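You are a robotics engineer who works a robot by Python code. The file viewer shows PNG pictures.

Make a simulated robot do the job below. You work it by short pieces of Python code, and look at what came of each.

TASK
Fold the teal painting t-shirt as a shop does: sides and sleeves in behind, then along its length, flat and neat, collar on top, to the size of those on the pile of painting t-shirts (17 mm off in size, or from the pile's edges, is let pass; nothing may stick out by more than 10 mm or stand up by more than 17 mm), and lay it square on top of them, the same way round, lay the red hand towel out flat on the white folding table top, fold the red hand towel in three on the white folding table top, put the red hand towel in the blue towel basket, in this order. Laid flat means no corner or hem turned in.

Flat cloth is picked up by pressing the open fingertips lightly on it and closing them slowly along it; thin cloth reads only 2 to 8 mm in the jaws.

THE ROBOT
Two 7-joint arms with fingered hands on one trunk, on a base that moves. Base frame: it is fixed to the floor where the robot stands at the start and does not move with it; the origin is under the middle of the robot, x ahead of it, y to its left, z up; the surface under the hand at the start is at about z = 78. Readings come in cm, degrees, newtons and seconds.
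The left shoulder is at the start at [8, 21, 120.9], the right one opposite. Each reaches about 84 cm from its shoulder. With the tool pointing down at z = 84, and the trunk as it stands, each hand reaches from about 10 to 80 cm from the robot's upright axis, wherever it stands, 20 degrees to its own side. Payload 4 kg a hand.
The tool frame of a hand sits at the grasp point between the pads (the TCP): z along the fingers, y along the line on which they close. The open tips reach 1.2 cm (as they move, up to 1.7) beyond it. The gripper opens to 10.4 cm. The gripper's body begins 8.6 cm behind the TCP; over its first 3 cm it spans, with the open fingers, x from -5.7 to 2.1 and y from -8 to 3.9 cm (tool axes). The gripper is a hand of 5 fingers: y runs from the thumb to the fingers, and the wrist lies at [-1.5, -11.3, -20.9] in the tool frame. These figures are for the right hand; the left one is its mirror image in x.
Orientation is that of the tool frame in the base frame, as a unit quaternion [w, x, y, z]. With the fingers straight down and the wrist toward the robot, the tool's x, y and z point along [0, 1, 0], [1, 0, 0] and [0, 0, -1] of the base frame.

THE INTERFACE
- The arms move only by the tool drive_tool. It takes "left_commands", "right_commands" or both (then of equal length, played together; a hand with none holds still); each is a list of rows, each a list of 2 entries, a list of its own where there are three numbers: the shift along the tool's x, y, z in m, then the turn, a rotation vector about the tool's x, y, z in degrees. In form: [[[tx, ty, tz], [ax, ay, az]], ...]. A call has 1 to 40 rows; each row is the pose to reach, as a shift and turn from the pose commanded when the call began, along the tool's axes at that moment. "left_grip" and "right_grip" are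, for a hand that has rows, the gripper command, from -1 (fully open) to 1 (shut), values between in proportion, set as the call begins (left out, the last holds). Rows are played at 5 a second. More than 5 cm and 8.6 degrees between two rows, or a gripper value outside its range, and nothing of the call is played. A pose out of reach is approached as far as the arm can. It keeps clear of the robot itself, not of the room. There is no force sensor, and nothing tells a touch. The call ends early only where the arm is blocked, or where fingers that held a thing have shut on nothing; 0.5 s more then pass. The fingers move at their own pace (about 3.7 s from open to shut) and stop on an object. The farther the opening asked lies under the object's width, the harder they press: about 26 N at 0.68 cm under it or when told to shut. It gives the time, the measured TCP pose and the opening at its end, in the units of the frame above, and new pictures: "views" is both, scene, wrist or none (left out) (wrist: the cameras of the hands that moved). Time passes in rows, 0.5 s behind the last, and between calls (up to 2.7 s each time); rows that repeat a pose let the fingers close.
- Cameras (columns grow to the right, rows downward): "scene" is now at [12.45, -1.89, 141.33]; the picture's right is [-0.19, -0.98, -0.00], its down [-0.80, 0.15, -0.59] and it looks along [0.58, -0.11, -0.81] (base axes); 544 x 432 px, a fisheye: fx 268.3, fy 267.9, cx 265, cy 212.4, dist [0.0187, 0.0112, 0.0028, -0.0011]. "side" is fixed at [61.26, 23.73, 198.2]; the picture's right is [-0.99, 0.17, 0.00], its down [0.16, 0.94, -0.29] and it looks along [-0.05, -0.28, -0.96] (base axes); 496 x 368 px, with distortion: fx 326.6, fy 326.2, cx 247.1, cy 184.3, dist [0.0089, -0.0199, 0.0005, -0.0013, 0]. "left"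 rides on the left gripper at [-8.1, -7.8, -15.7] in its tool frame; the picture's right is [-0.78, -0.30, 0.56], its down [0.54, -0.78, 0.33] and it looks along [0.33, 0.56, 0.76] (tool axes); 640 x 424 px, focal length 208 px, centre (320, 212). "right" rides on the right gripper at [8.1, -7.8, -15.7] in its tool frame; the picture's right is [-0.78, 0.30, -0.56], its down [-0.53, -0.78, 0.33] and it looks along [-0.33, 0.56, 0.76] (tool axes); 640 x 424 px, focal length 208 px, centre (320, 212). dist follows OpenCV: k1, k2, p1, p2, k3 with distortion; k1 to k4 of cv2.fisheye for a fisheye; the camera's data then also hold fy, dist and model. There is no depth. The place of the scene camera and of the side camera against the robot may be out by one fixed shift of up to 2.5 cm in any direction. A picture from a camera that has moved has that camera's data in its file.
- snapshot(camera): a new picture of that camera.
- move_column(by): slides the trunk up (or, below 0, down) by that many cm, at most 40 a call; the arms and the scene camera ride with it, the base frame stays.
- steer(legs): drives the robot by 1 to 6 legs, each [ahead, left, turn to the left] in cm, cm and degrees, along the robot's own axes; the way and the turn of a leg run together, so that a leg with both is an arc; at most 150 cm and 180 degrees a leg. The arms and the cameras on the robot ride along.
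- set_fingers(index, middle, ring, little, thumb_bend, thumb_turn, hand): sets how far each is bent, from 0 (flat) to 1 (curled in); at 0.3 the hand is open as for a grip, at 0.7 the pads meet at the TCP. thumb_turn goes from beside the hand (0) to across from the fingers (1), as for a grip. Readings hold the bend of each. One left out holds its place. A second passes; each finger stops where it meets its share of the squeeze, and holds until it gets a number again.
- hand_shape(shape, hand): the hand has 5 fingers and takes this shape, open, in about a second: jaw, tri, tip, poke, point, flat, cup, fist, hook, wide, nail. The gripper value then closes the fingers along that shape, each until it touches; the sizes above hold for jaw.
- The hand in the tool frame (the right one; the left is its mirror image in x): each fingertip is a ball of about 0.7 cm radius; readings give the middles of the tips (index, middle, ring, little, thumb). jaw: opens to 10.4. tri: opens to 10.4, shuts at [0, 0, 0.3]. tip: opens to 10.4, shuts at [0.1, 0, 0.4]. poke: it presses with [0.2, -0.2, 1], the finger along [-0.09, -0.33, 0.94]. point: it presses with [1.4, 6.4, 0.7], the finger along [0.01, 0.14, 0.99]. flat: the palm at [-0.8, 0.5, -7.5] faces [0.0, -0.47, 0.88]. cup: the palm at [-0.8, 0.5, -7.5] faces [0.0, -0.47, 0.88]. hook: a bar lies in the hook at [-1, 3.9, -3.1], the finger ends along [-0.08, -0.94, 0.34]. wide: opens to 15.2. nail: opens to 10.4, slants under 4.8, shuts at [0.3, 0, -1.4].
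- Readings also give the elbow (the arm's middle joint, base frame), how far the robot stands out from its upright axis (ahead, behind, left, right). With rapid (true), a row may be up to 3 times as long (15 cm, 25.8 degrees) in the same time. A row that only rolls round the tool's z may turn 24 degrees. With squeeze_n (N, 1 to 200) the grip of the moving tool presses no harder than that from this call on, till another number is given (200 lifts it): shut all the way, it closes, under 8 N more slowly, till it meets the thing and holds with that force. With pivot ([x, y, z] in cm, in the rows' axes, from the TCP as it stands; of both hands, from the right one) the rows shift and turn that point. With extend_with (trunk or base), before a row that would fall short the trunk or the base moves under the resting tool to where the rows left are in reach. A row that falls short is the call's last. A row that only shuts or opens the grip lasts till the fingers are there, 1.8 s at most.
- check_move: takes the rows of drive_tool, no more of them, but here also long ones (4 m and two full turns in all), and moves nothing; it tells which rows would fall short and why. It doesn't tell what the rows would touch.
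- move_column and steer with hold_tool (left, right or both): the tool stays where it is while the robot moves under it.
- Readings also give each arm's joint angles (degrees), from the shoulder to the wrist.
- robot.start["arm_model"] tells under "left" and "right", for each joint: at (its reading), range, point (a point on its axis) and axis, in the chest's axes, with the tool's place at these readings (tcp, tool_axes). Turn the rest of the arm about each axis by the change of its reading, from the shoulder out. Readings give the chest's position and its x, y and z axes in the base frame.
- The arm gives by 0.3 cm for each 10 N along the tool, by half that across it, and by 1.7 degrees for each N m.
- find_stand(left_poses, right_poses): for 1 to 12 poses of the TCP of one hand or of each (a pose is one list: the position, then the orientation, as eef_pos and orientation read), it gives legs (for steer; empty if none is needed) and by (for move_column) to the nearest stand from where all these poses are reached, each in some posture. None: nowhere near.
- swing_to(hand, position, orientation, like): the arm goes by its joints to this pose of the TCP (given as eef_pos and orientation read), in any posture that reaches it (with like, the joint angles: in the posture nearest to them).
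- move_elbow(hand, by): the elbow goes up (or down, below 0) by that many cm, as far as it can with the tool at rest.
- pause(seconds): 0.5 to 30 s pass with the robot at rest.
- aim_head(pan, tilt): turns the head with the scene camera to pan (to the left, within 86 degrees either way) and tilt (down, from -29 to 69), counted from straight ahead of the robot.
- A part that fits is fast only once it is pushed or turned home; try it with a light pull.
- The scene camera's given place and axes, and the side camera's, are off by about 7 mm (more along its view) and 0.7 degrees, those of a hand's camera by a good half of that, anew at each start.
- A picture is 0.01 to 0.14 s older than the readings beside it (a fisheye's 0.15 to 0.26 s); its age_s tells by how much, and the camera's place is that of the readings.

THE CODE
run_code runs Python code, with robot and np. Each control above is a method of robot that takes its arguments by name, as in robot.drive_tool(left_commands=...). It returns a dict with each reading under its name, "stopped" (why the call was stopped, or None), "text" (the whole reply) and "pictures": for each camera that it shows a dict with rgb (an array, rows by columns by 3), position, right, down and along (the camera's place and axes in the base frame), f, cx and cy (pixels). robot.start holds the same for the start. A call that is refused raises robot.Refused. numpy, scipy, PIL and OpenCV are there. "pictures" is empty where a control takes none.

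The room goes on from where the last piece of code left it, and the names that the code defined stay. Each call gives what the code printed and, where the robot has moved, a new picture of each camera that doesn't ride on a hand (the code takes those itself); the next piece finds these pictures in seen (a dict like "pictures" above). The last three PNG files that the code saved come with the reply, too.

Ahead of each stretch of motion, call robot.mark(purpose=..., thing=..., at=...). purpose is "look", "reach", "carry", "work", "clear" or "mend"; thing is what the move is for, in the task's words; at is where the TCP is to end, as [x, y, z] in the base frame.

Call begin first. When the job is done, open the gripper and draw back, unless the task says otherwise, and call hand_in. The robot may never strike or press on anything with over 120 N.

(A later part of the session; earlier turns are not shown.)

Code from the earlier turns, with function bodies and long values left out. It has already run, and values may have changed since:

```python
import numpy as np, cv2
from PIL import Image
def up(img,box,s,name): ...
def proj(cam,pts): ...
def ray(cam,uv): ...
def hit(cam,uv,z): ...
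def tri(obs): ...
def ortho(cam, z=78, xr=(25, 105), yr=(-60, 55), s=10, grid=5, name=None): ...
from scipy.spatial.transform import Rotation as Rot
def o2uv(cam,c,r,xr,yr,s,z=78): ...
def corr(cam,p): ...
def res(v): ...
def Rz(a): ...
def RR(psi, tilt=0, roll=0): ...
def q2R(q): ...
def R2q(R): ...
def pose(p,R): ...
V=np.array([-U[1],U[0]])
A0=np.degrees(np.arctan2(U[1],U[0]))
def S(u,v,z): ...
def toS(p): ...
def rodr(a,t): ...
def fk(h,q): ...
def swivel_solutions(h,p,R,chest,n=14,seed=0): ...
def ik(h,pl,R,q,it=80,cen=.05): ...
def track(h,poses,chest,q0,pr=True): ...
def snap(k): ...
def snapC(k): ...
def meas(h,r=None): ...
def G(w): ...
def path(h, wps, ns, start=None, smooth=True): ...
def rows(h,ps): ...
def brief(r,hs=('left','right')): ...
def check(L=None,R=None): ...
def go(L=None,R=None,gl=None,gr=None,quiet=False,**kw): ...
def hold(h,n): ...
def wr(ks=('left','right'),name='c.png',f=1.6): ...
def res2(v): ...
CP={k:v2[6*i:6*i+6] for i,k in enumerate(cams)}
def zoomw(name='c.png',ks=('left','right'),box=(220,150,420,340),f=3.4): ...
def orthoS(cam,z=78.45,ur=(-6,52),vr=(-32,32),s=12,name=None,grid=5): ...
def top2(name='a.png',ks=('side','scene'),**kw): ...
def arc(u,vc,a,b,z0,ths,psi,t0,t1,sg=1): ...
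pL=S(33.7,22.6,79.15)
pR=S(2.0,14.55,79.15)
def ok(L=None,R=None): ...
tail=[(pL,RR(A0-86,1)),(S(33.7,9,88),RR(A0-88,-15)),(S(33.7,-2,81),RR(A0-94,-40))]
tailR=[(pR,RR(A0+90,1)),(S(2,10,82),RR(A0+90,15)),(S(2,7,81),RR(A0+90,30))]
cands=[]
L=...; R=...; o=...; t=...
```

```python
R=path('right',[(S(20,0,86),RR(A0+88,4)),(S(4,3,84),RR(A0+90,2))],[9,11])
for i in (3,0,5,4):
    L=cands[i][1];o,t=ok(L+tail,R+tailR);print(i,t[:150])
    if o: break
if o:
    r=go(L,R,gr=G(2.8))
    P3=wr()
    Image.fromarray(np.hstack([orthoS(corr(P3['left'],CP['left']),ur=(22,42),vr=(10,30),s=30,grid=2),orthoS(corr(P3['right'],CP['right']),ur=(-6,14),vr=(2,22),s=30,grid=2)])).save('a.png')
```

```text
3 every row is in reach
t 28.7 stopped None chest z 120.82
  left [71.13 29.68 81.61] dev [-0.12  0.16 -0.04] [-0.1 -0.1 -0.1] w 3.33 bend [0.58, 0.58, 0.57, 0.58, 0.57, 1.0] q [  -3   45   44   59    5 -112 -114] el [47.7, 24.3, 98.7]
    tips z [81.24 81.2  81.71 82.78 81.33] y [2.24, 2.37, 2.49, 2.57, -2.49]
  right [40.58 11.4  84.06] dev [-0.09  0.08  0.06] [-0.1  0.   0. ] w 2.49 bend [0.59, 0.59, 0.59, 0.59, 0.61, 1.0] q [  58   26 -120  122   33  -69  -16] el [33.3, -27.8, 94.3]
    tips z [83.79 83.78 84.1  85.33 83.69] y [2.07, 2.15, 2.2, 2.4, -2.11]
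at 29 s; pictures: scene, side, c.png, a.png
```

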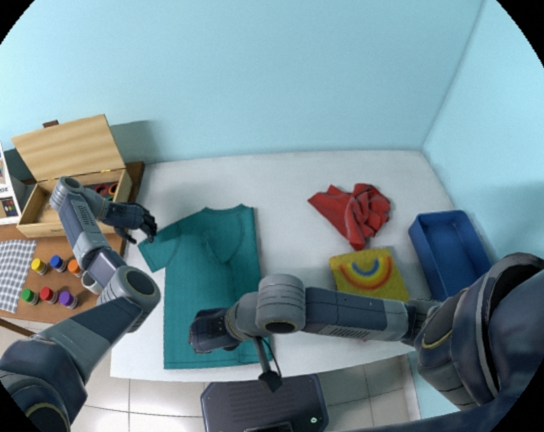

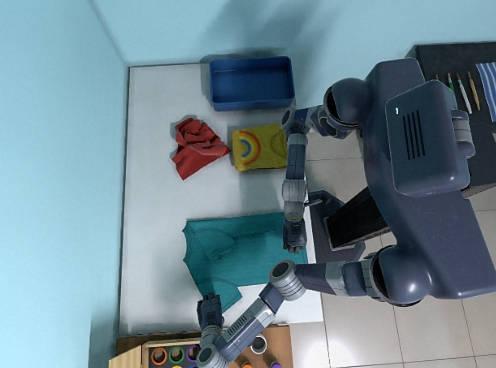

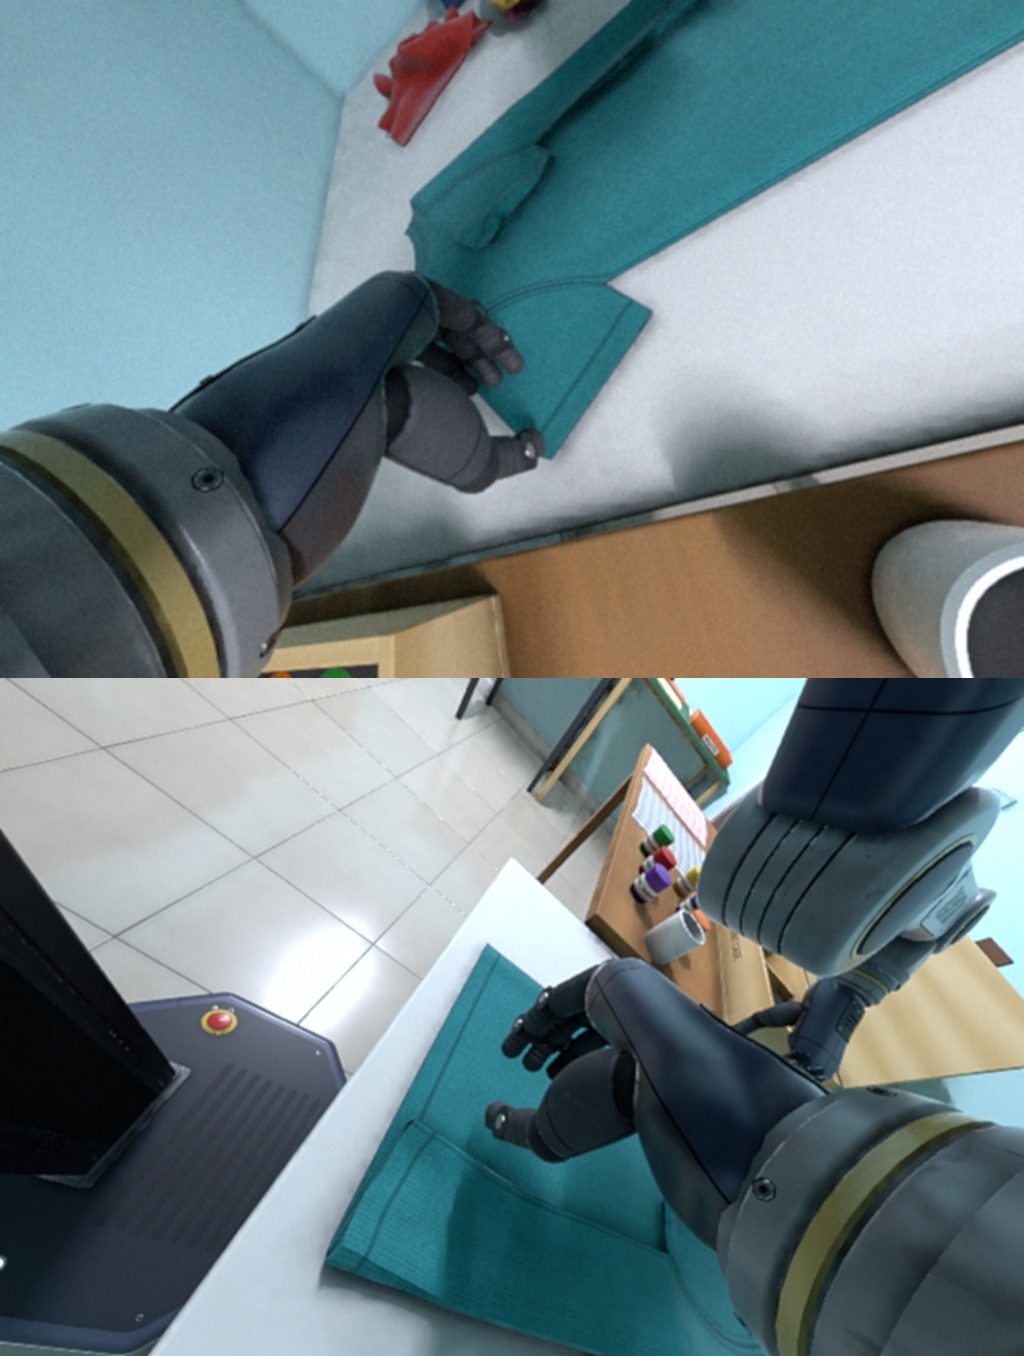

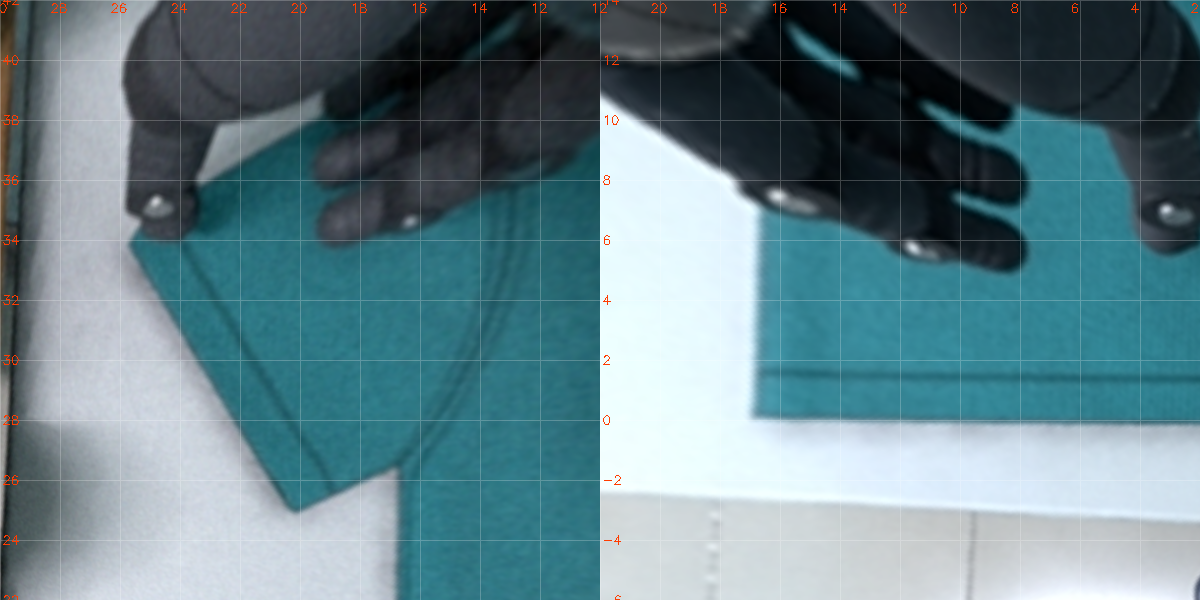

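```python
pL=S(33.7,22.3,79.15);pR=S(1.9,14.6,79.15)
L=path('left',[(pL+[0,0,1.0],RR(A0-86,1)),(pL+[0,0,.5],RR(A0-86,1)),(pL,RR(A0-86,1))],[4,2,2])
R=path('right',[(pR+[0,-1.0,2.2],RR(A0+90,1)),(pR+[0,0,.6],RR(A0+90,1)),(pR,RR(A0+90,1))],[4,2,2])
def fold2():
    ths=np.linspace(12,168,14)
    Lf=[(S(33.7+.0*i,9.4+11.4*np.cos(np.radians(t)),79.3+9*np.sin(np.radians(t))),RR(A0-86-9*(i+1)/14,-42*((i+1)/14)**1.2)) for i,t in enumerate(ths)]
    Rf=[(S(1.9,10.5+3.0*np.cos(np.radians(t)),79.3+2.7*np.sin(np.radians(t))+.9*(i/13)),RR(A0+90,32*(i+1)/14)) for i,t in enumerate(ths)]
    return Lf,Rf
Lf,Rf=fold2()
o,t=ok(L+Lf,R+Rf);print(t)
if o:
    r=go(L,R);P3=zoomw()
```

```text
every row is in reach
t 30.6 stopped None chest z 120.93
  left [71.12 29.37 79.4 ] dev [-0.12  0.15  0.25] [ 0.1 -0.2  0. ] w 3.36 bend [0.58, 0.58, 0.57, 0.58, 0.57, 1.0] q [  -3   44   44   56    5 -108 -115] el [47.2, 24.5, 98.3]
    tips z [79.02 78.98 79.5  80.57 79.13] y [2.24, 2.37, 2.49, 2.57, -2.49]
  right [38.96 23.12 79.4 ] dev [-0.15  0.11  0.25] [0.1 0.  0. ] w 2.49 bend [0.59, 0.59, 0.59, 0.59, 0.61, 1.0] q [  50  -14 -105   99    8  -71  -37] el [21.7, -11.1, 91.7]
    tips z [79.1  79.09 79.41 80.64 79.06] y [2.07, 2.15, 2.2, 2.4, -2.11]
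at 31 s; pictures: scene, side, c.png
```

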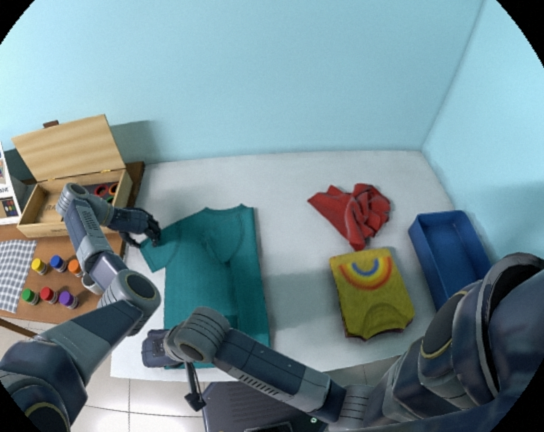

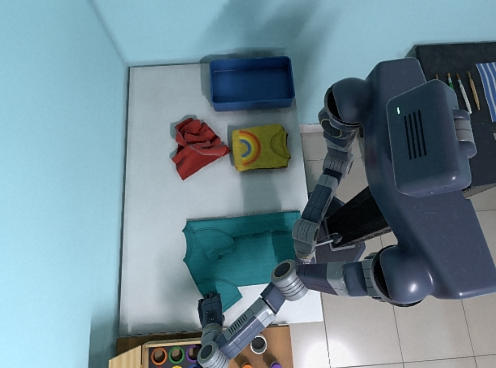

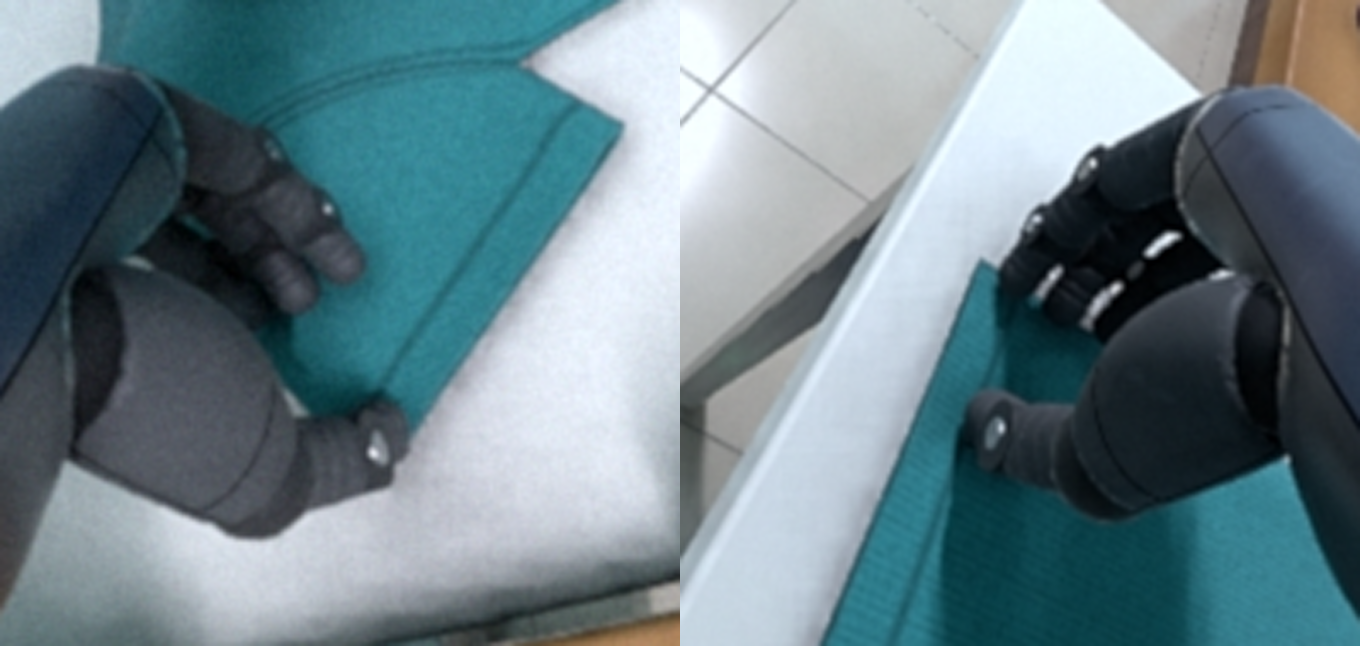

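```python
robot.mark(purpose='work',thing='teal painting t-shirt (pinch left sleeve and hem corner)',at=list(map(float,S(33.7,20.7,79.2))))
pL=S(33.7,20.7,79.2);pR=S(1.9,13.4,79.2)
L=path('left',[(pL,RR(A0-86,1))],[4]);L+=[L[-1]]*4;R=path('right',[(pR,RR(A0+90,1))],[3]);R+=[R[-1]]*5
r=go(L,R,gl=1,gr=1)
P3=zoomw();_=top2(s=14,vr=(-16,32),ur=(-4,48))
```

```text
t 32.7 stopped None chest z 120.9
  left [71.06 27.78 79.41] dev [-0.1   0.16  0.21] [-0.  -0.2  0. ] w 0.0 bend [0.7, 0.72, 0.72, 0.72, 0.7, 1.0] q [  -6   43   44   57    6 -108 -113] el [46.7, 23.6, 98.0]
    tips z [79.08 79.12 79.36 80.63 79.12] y [0.12, 0.0, -0.03, 0.17, -0.9]
  right [38.97 21.96 79.45] dev [-0.09  0.15  0.25] [0.1 0.  0. ] w 0.0 bend [0.68, 0.69, 0.72, 0.72, 0.7, 1.0] q [  46  -10 -103  102   11  -71  -34] el [22.9, -13.1, 91.3]
    tips z [78.87 78.94 79.49 80.59 79.09] y [0.36, 0.52, -0.04, 0.09, -0.85]
at 33 s; pictures: scene, side, c.png, a.png
```

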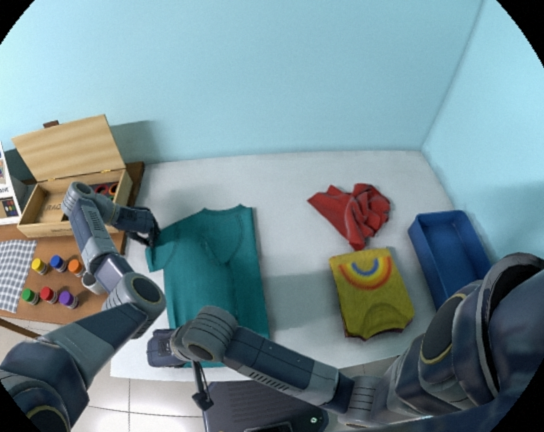

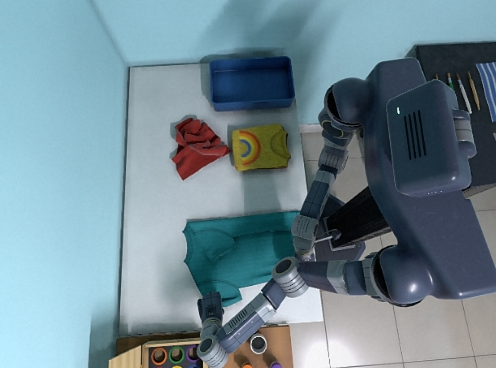

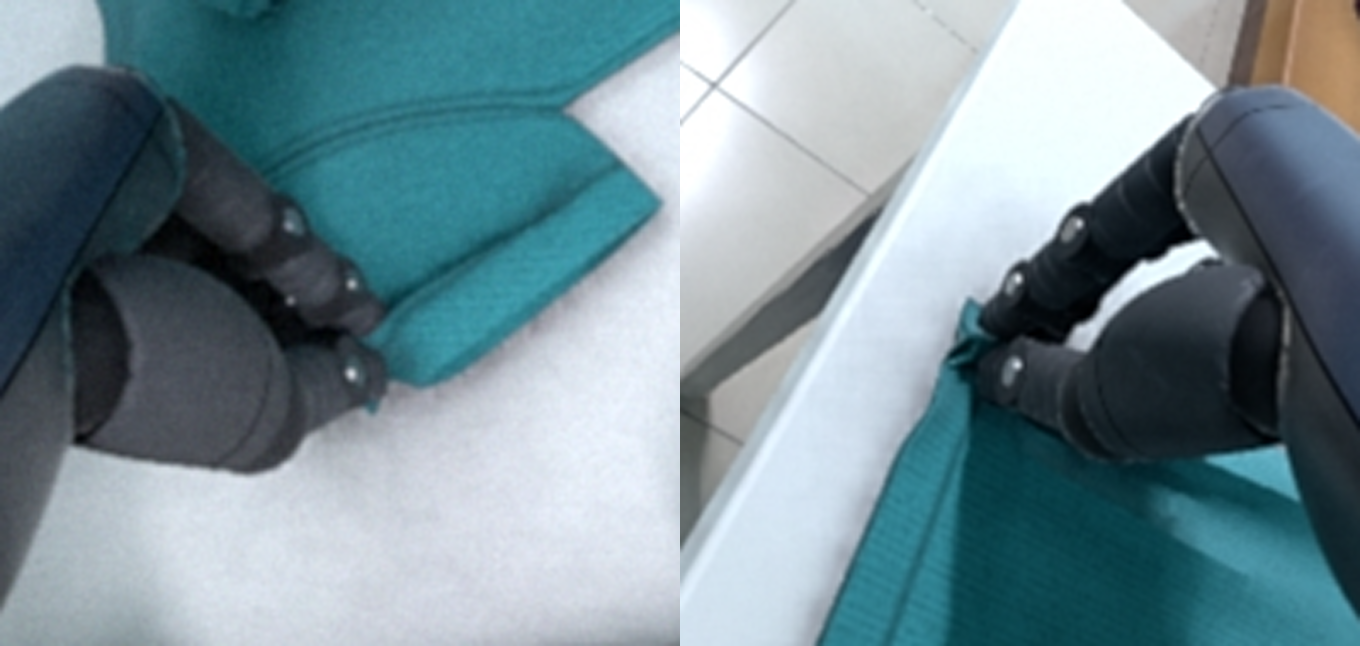

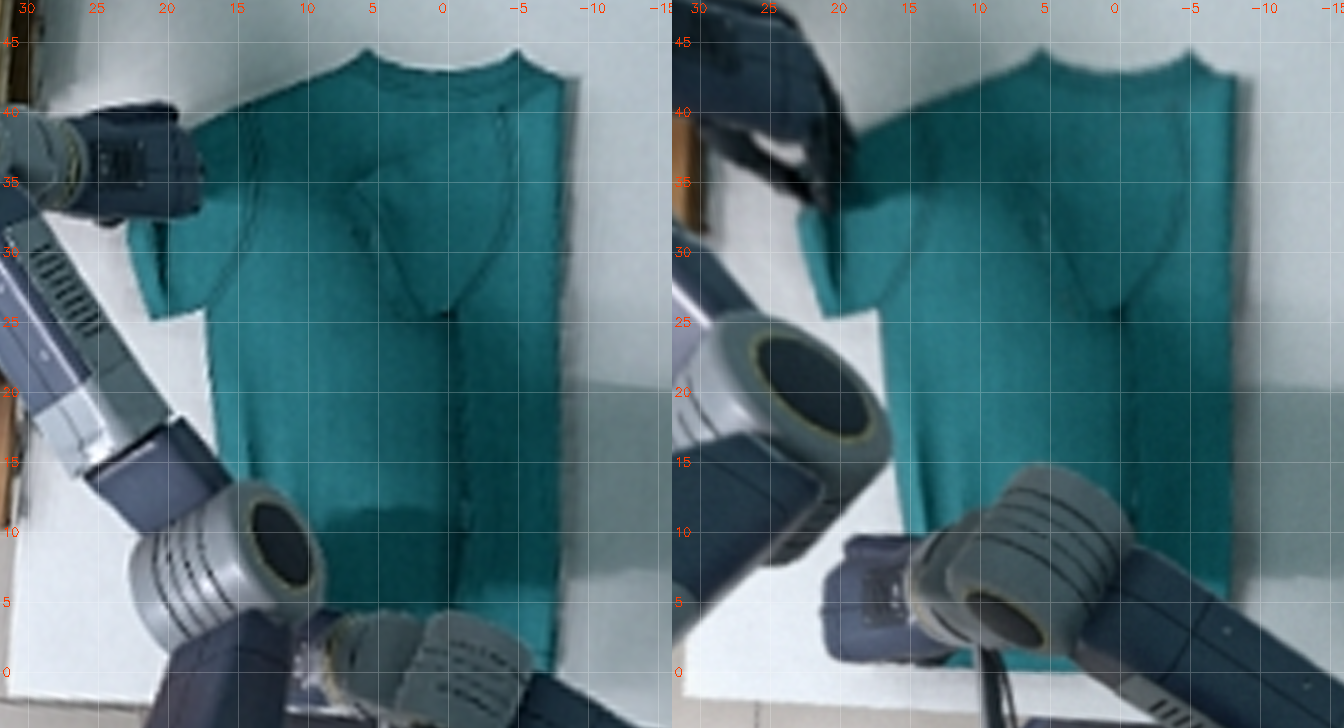

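```python
robot.mark(purpose='work',thing='teal painting t-shirt (fold left side in)',at=list(map(float,S(33.8,-0.7,81.5))))
ths=np.linspace(11,166,16)
Lf=[(S(33.7+.1*i/15,9.8+10.85*np.cos(np.radians(t)),79.3+8.8*np.sin(np.radians(t))),RR(A0-86-9*(i+1)/16,-42*((i+1)/16)**1.2)) for i,t in enumerate(ths)]
Rf=[(S(1.9,10.95+2.5*np.cos(np.radians(t)),79.3+2.2*np.sin(np.radians(t))+1.1*(i/15)),RR(A0+90,32*(i+1)/16)) for i,t in enumerate(ths)]
o,t=ok(Lf,Rf);print(t)
if o:
    r=go(Lf,Rf);P3=wr();_=top2(s=14,vr=(-16,32),ur=(-4,48))
```

```text
every row is in reach
t 37.1 stopped None chest z 120.81
  left [70.17  6.28 81.48] dev [-0.09  0.07  0.05] [-0.1  0.   0.2] w 0.0 bend [0.69, 0.72, 0.72, 0.72, 0.71, 1.0] q [-40  49  21  48 -20 -97 -73] el [43.5, 12.6, 99.9]
    tips z [81.03 81.26 81.45 82.26 81.73] y [0.23, 0.0, -0.03, 0.17, -0.69]
  right [38.7  17.01 80.99] dev [-0.13  0.07  0.06] [ 0.  -0.  -0.1] w 0.0 bend [0.68, 0.69, 0.72, 0.72, 0.7, 1.0] q [  57   41 -142  107   36   -6  -12] el [37.7, -33.0, 99.11]
    tips z [80.78 80.74 81.   82.01 80.25] y [0.47, 0.58, -0.04, 0.09, -0.79]
at 37 s; pictures: scene, side, c.png, a.png
```

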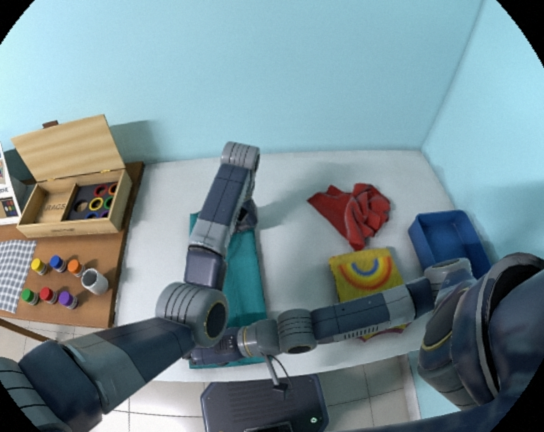

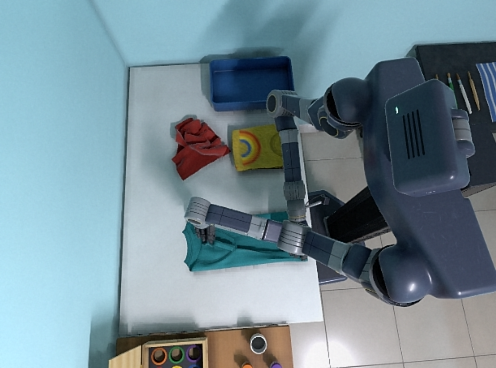

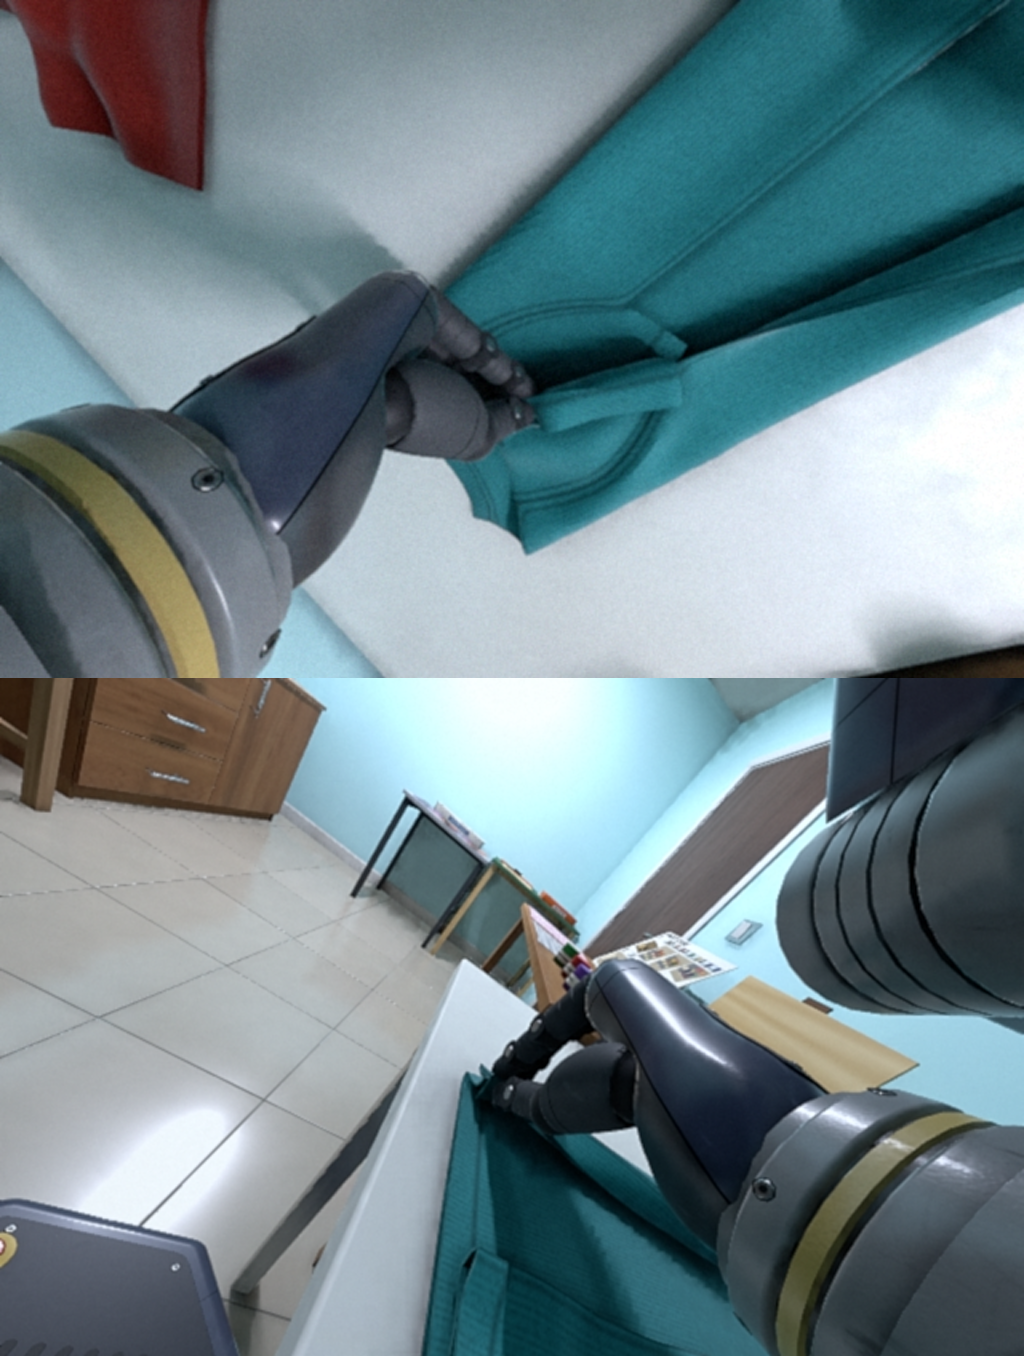

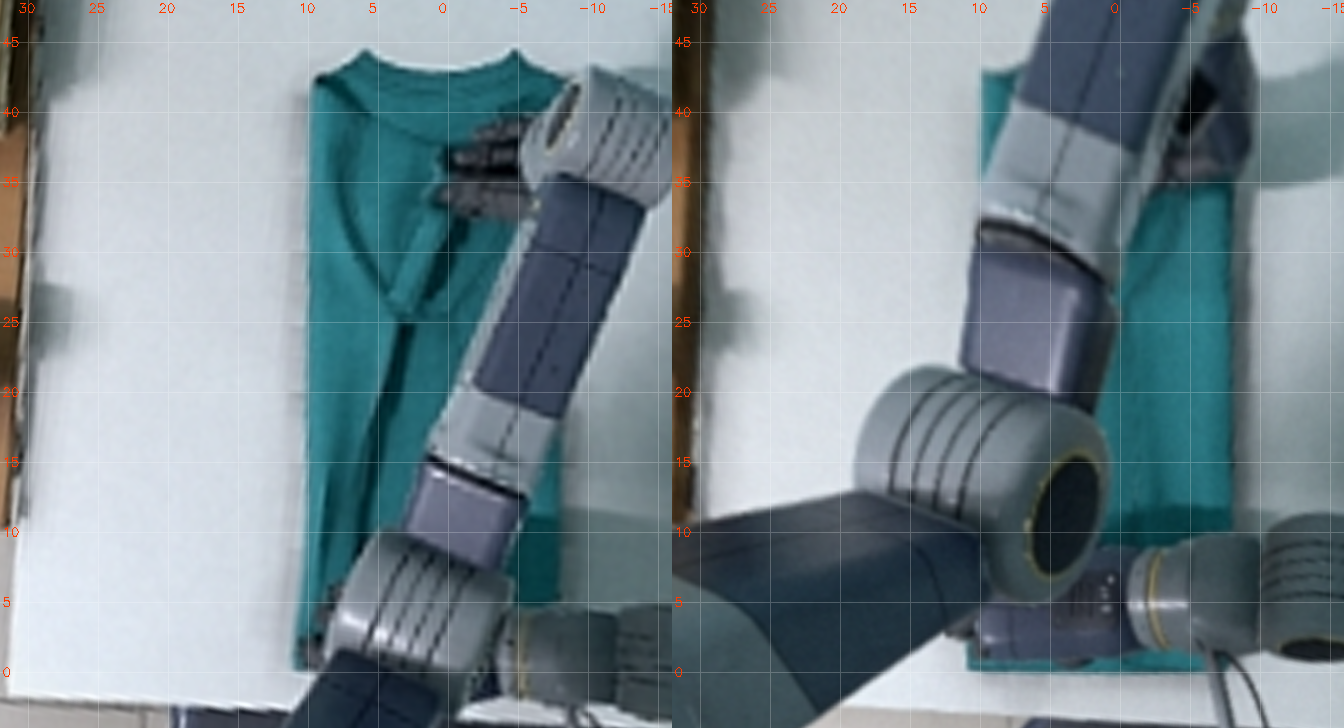

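```python
L=path('left',[(S(33.8,-0.8,81.4),RR(A0-95,-42))],[2]);R=path('right',[(S(1.9,7.7,80.7),RR(A0+90,33))],[2])
r=go(L,R,quiet=True)
robot.mark(purpose='work',thing='teal painting t-shirt (let go and stroke cuff and hem corner flat)',at=list(map(float,S(33.5,-10.5,84))))
L=path('left',[(S(33.8,-1.9,81.6),RR(A0-95,-30)),(S(33.6,-1.0,81.3),RR(A0-92,-4)),(S(33.4,-4.2,81.25),RR(A0-90,8)),(S(33.4,-8.5,81.35),RR(A0-88,10)),(S(33.5,-10.5,84),RR(A0-84,8))],[3,4,4,4,2])
R=path('right',[(S(1.9,6.9,80.8),RR(A0+90,22)),(S(1.7,6.6,80.9),RR(A0+90,0)),(S(1.7,3.7,80.7),RR(A0+90,-6)),(S(1.7,0.3,80.9),RR(A0+90,-6)),(S(1.9,-2,83.8),RR(A0+86,-6))],[3,4,4,4,2])
o,t=ok(L,R);print(t)
if o:
    r=go(L,R,gl=G(3.6),gr=G(3.2));P3=wr();_=top2(s=14,vr=(-20,20),ur=(-4,48))
```

```text
every row is in reach
t 42.6 stopped None chest z 120.85
  left [69.48 -3.47 84.02] dev [-0.03  0.07  0.02] [ 0.2 -0.1  0.1] w 3.7 bend [0.56, 0.56, 0.56, 0.56, 0.56, 1.0] q [-35  39  26  64  27 -86 -72] el [41.2, 16.3, 96.3]
    tips z [83.91 84.   84.39 85.68 83.36] y [2.51, 2.51, 2.51, 2.87, -2.67]
  right [38.24  6.43 83.86] dev [-0.1   0.    0.06] [0.2 0.2 0. ] w 3.28 bend [0.58, 0.58, 0.58, 0.58, 0.57, 1.0] q [  58   35 -128  129   28  -73   -1] el [35.7, -31.3, 97.0]
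    tips z [83.18 83.27 83.64 84.72 83.76] y [2.34, 2.25, 2.25, 2.55, -2.34]
at 43 s; pictures: scene, side, c.png, a.png
```

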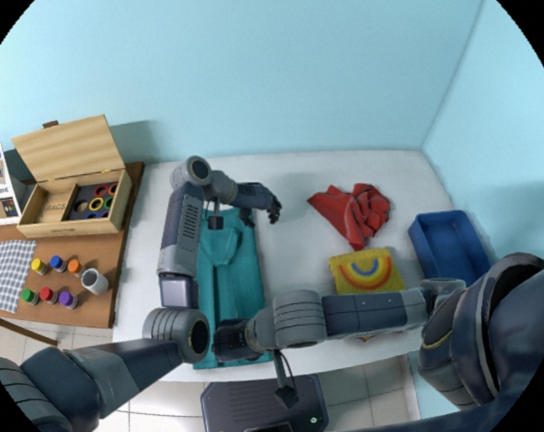

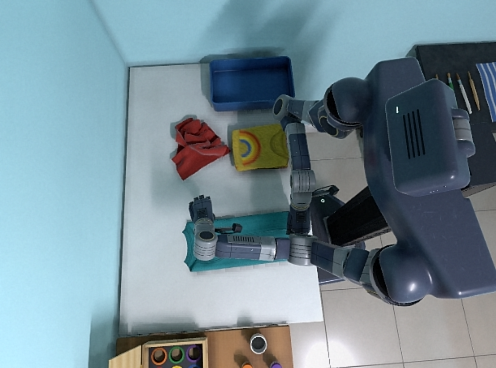

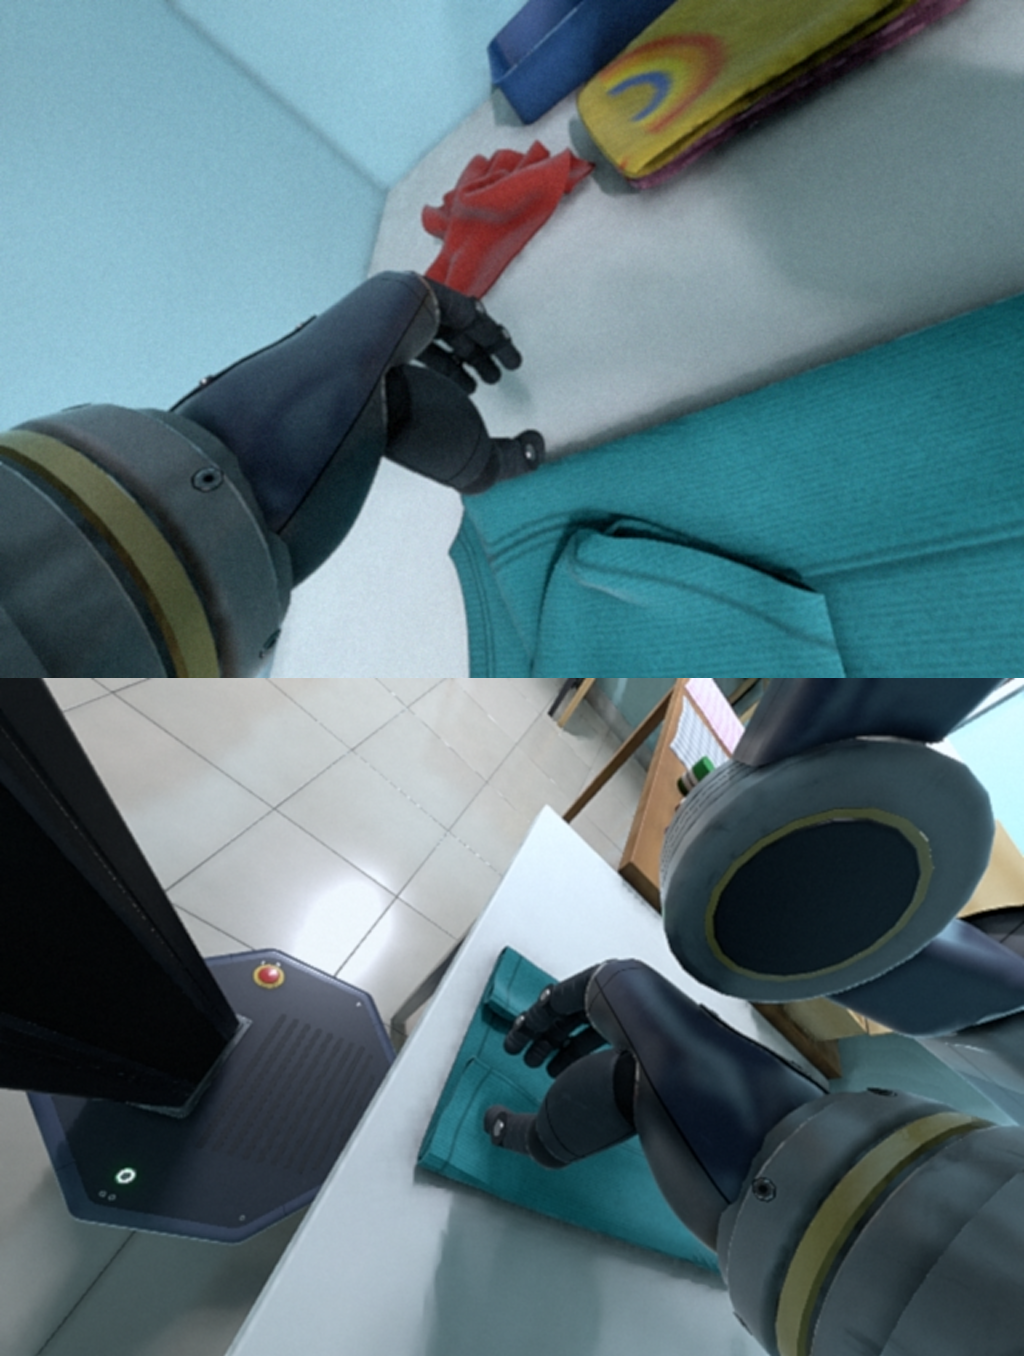

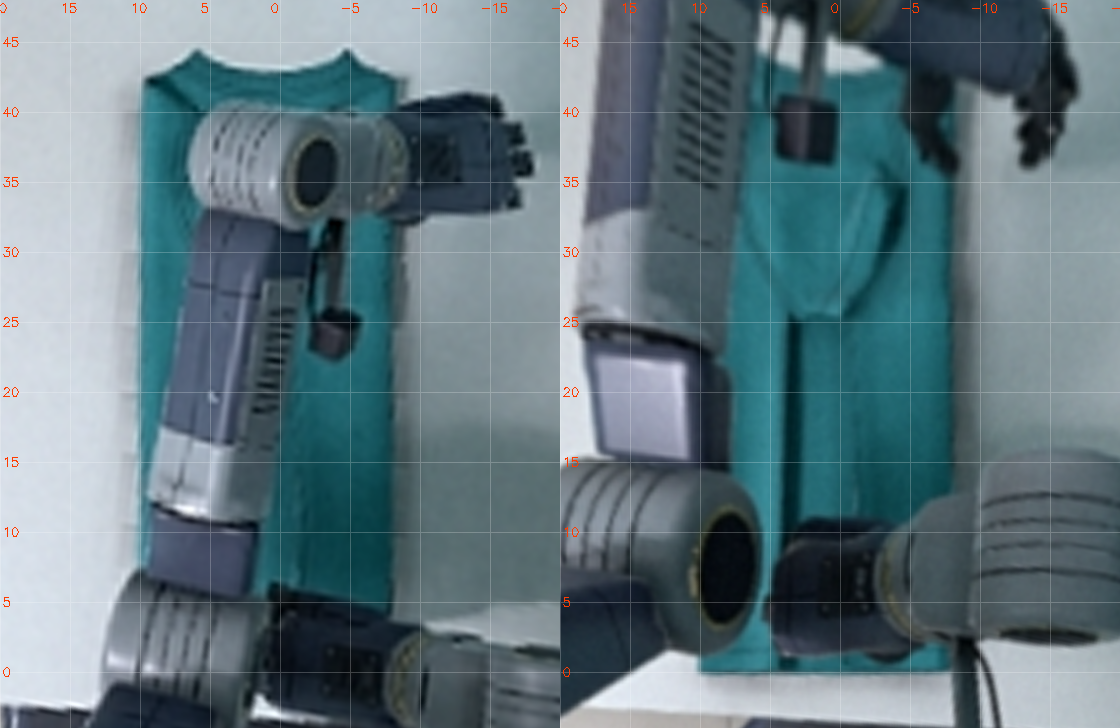

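```python
up(P3['left']['rgb'],(270,270,560,424),4.5,'b.png');up(P3['right']['rgb'],(245,155,375,325),6,'c.png')
sc=snapC('scene');up(sc['rgb'],(175,195,285,375),6,'a.png')
```

```text
at 43 s; pictures: b.png, c.png, a.png
```

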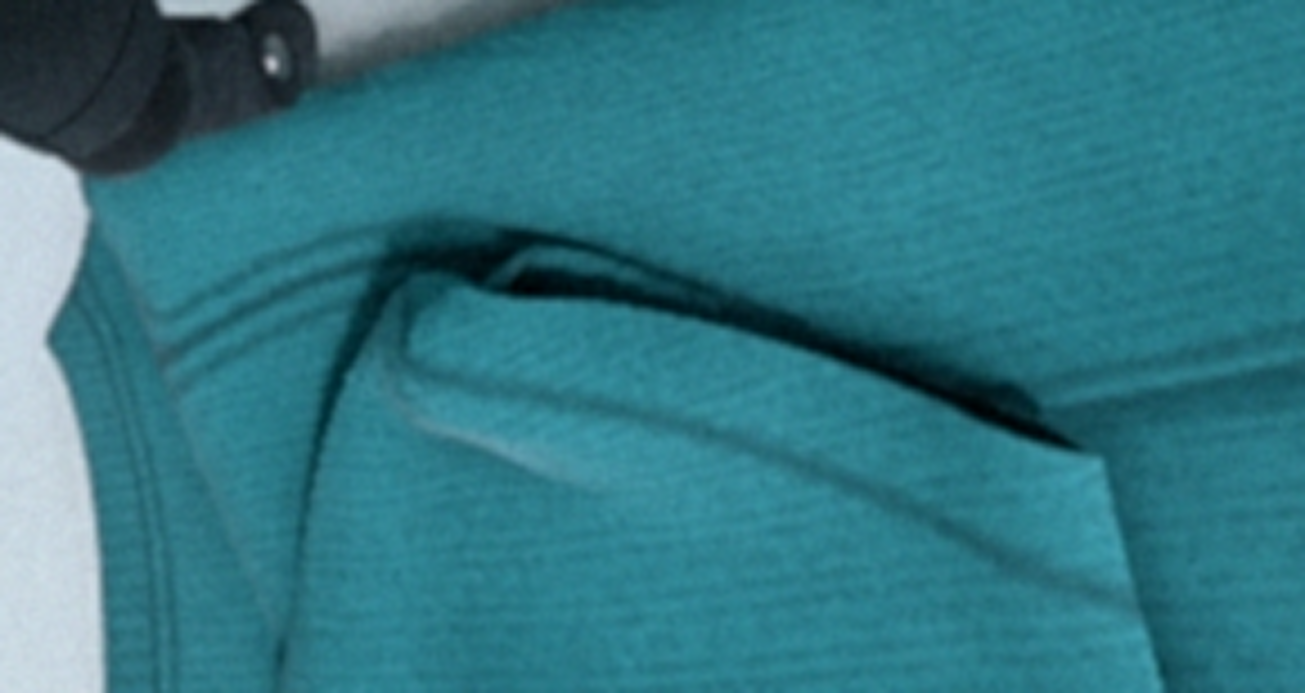

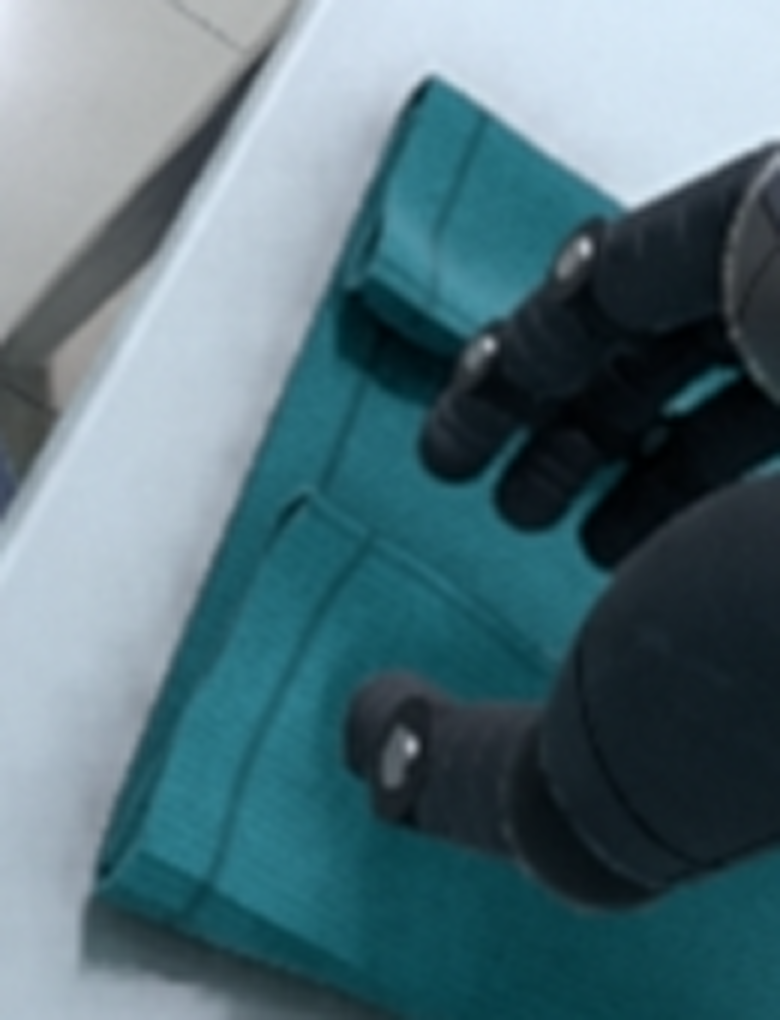

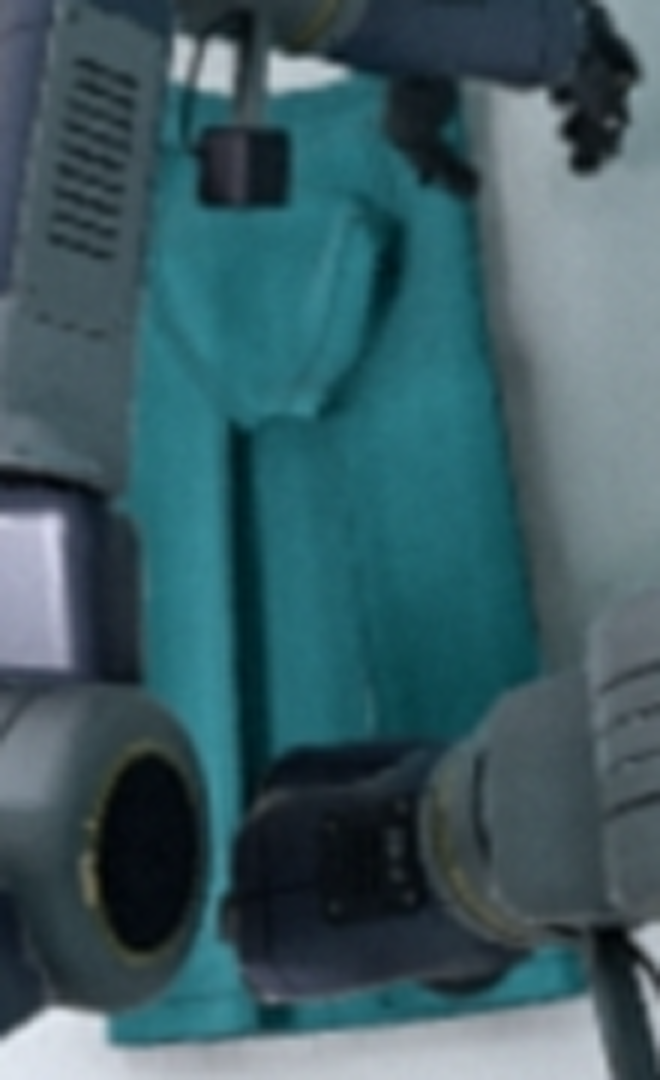

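```python
def RV(psi,th,roll=0):
    # hand with heading psi, then turned about the shirt's cross axis so that the fingers swing away from the robot by th
    return Rot.from_rotvec(np.radians(-th)*np.r_[V,0]).as_matrix()@RR(psi,0,roll)
print(RV(A0,30)[:,2],RR(0,0,5)[:,2])
for yaw,roll in ((22,3),(26,3),(30,0)):
    RL=RR(A0-yaw,0,-roll);RRt=RR(A0+yaw,0,roll)
    L=path('left',[(S(38,6,86),RR(A0-45,0)),(S(41,7.0,83),RL)],[7,9])
    R=path('right',[(S(14,-13,87),RR(A0+55,0)),(S(33,-11,86),RR(A0+35,0)),(S(41,-5.7,83),RRt)],[6,6,4])
    tl=[(S(41,7,79.3),RL),(S(33,7,88),RV(A0-yaw,10,-roll))];tr=[(S(41,-5.7,79.3),RRt),(S(33,-5.7,88),RV(A0+yaw,10,roll))]
    print(yaw,roll,ok(L+tl,R+tr)[1][:250])
```

```text
[ 0.49945607 -0.02331596 -0.8660254 ] [ 0.          0.08715574 -0.9961947 ]
22 3 every row is in reach
26 3 every row is in reach
30 0 every row is in reach
at 43 s; pictures: scene, side
```

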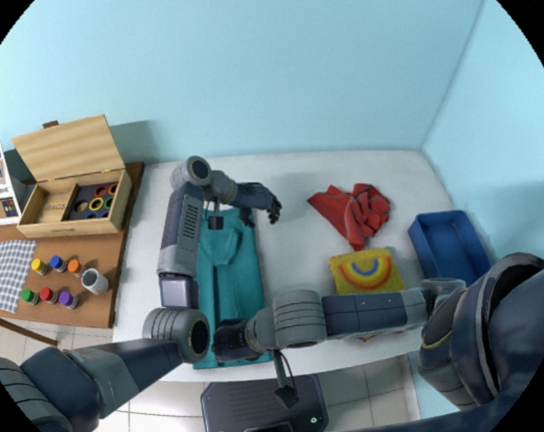

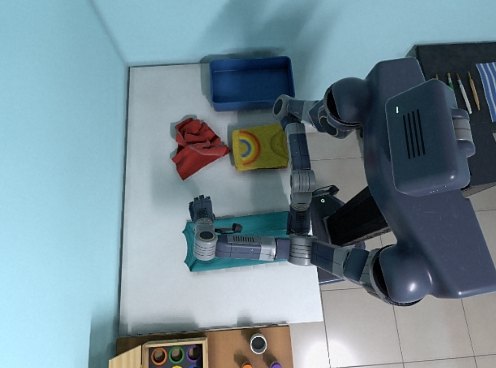

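```python
yaw,roll=24,3
RL=RR(A0-yaw,0,-roll);RRt=RR(A0+yaw,0,roll)
robot.mark(purpose='reach',thing='teal painting t-shirt (shoulders)',at=list(map(float,S(41,7,79.4))))
L=path('left',[(S(38,6,86),RR(A0-45,0)),(S(41,7.0,83),RL)],[7,9])
R=path('right',[(S(14,-13,87),RR(A0+55,0)),(S(33,-11,86),RR(A0+35,0)),(S(41,-5.7,83),RRt)],[6,6,4])
o,t=ok(L,R);print(t)
if o:
    r=go(L,R,gl=G(3.4),gr=G(3.4));P3=wr();_=top2(s=16,vr=(-20,20),ur=(-6,48),z=78.8)
    Image.fromarray(np.hstack([orthoS(corr(P3[h],CP[h]),ur=(26,48),vr=(-11,13),s=28,grid=2,z=78.6) for h in('left','right')])).save('b.png')
```

```text
every row is in reach
t 46.5 stopped None chest z 120.82
  left [77.73 13.76 83.05] dev [-0.08  0.17  0.05] [0.  0.1 0.2] w 3.39 bend [0.58, 0.57, 0.57, 0.57, 0.57, 1.0] q [-30  33  34  76   2 -73 -30] el [40.0, 18.4, 94.9]
    tips z [82.69 82.56 82.92 84.13 82.82] y [2.38, 2.4, 2.4, 2.7, -2.46]
  right [77.11  1.   83.03] dev [-0.11  0.09  0.03] [0.  0.  0.1] w 3.44 bend [0.57, 0.57, 0.57, 0.57, 0.57, 1.0] q [ 28  51 -77  78  36 -57  28] el [46.91, -27.5, 101.6]
    tips z [82.68 82.54 83.01 83.94 82.72] y [2.46, 2.44, 2.42, 2.55, -2.55]
at 46 s; pictures: scene, side, c.png, a.png, b.png
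```

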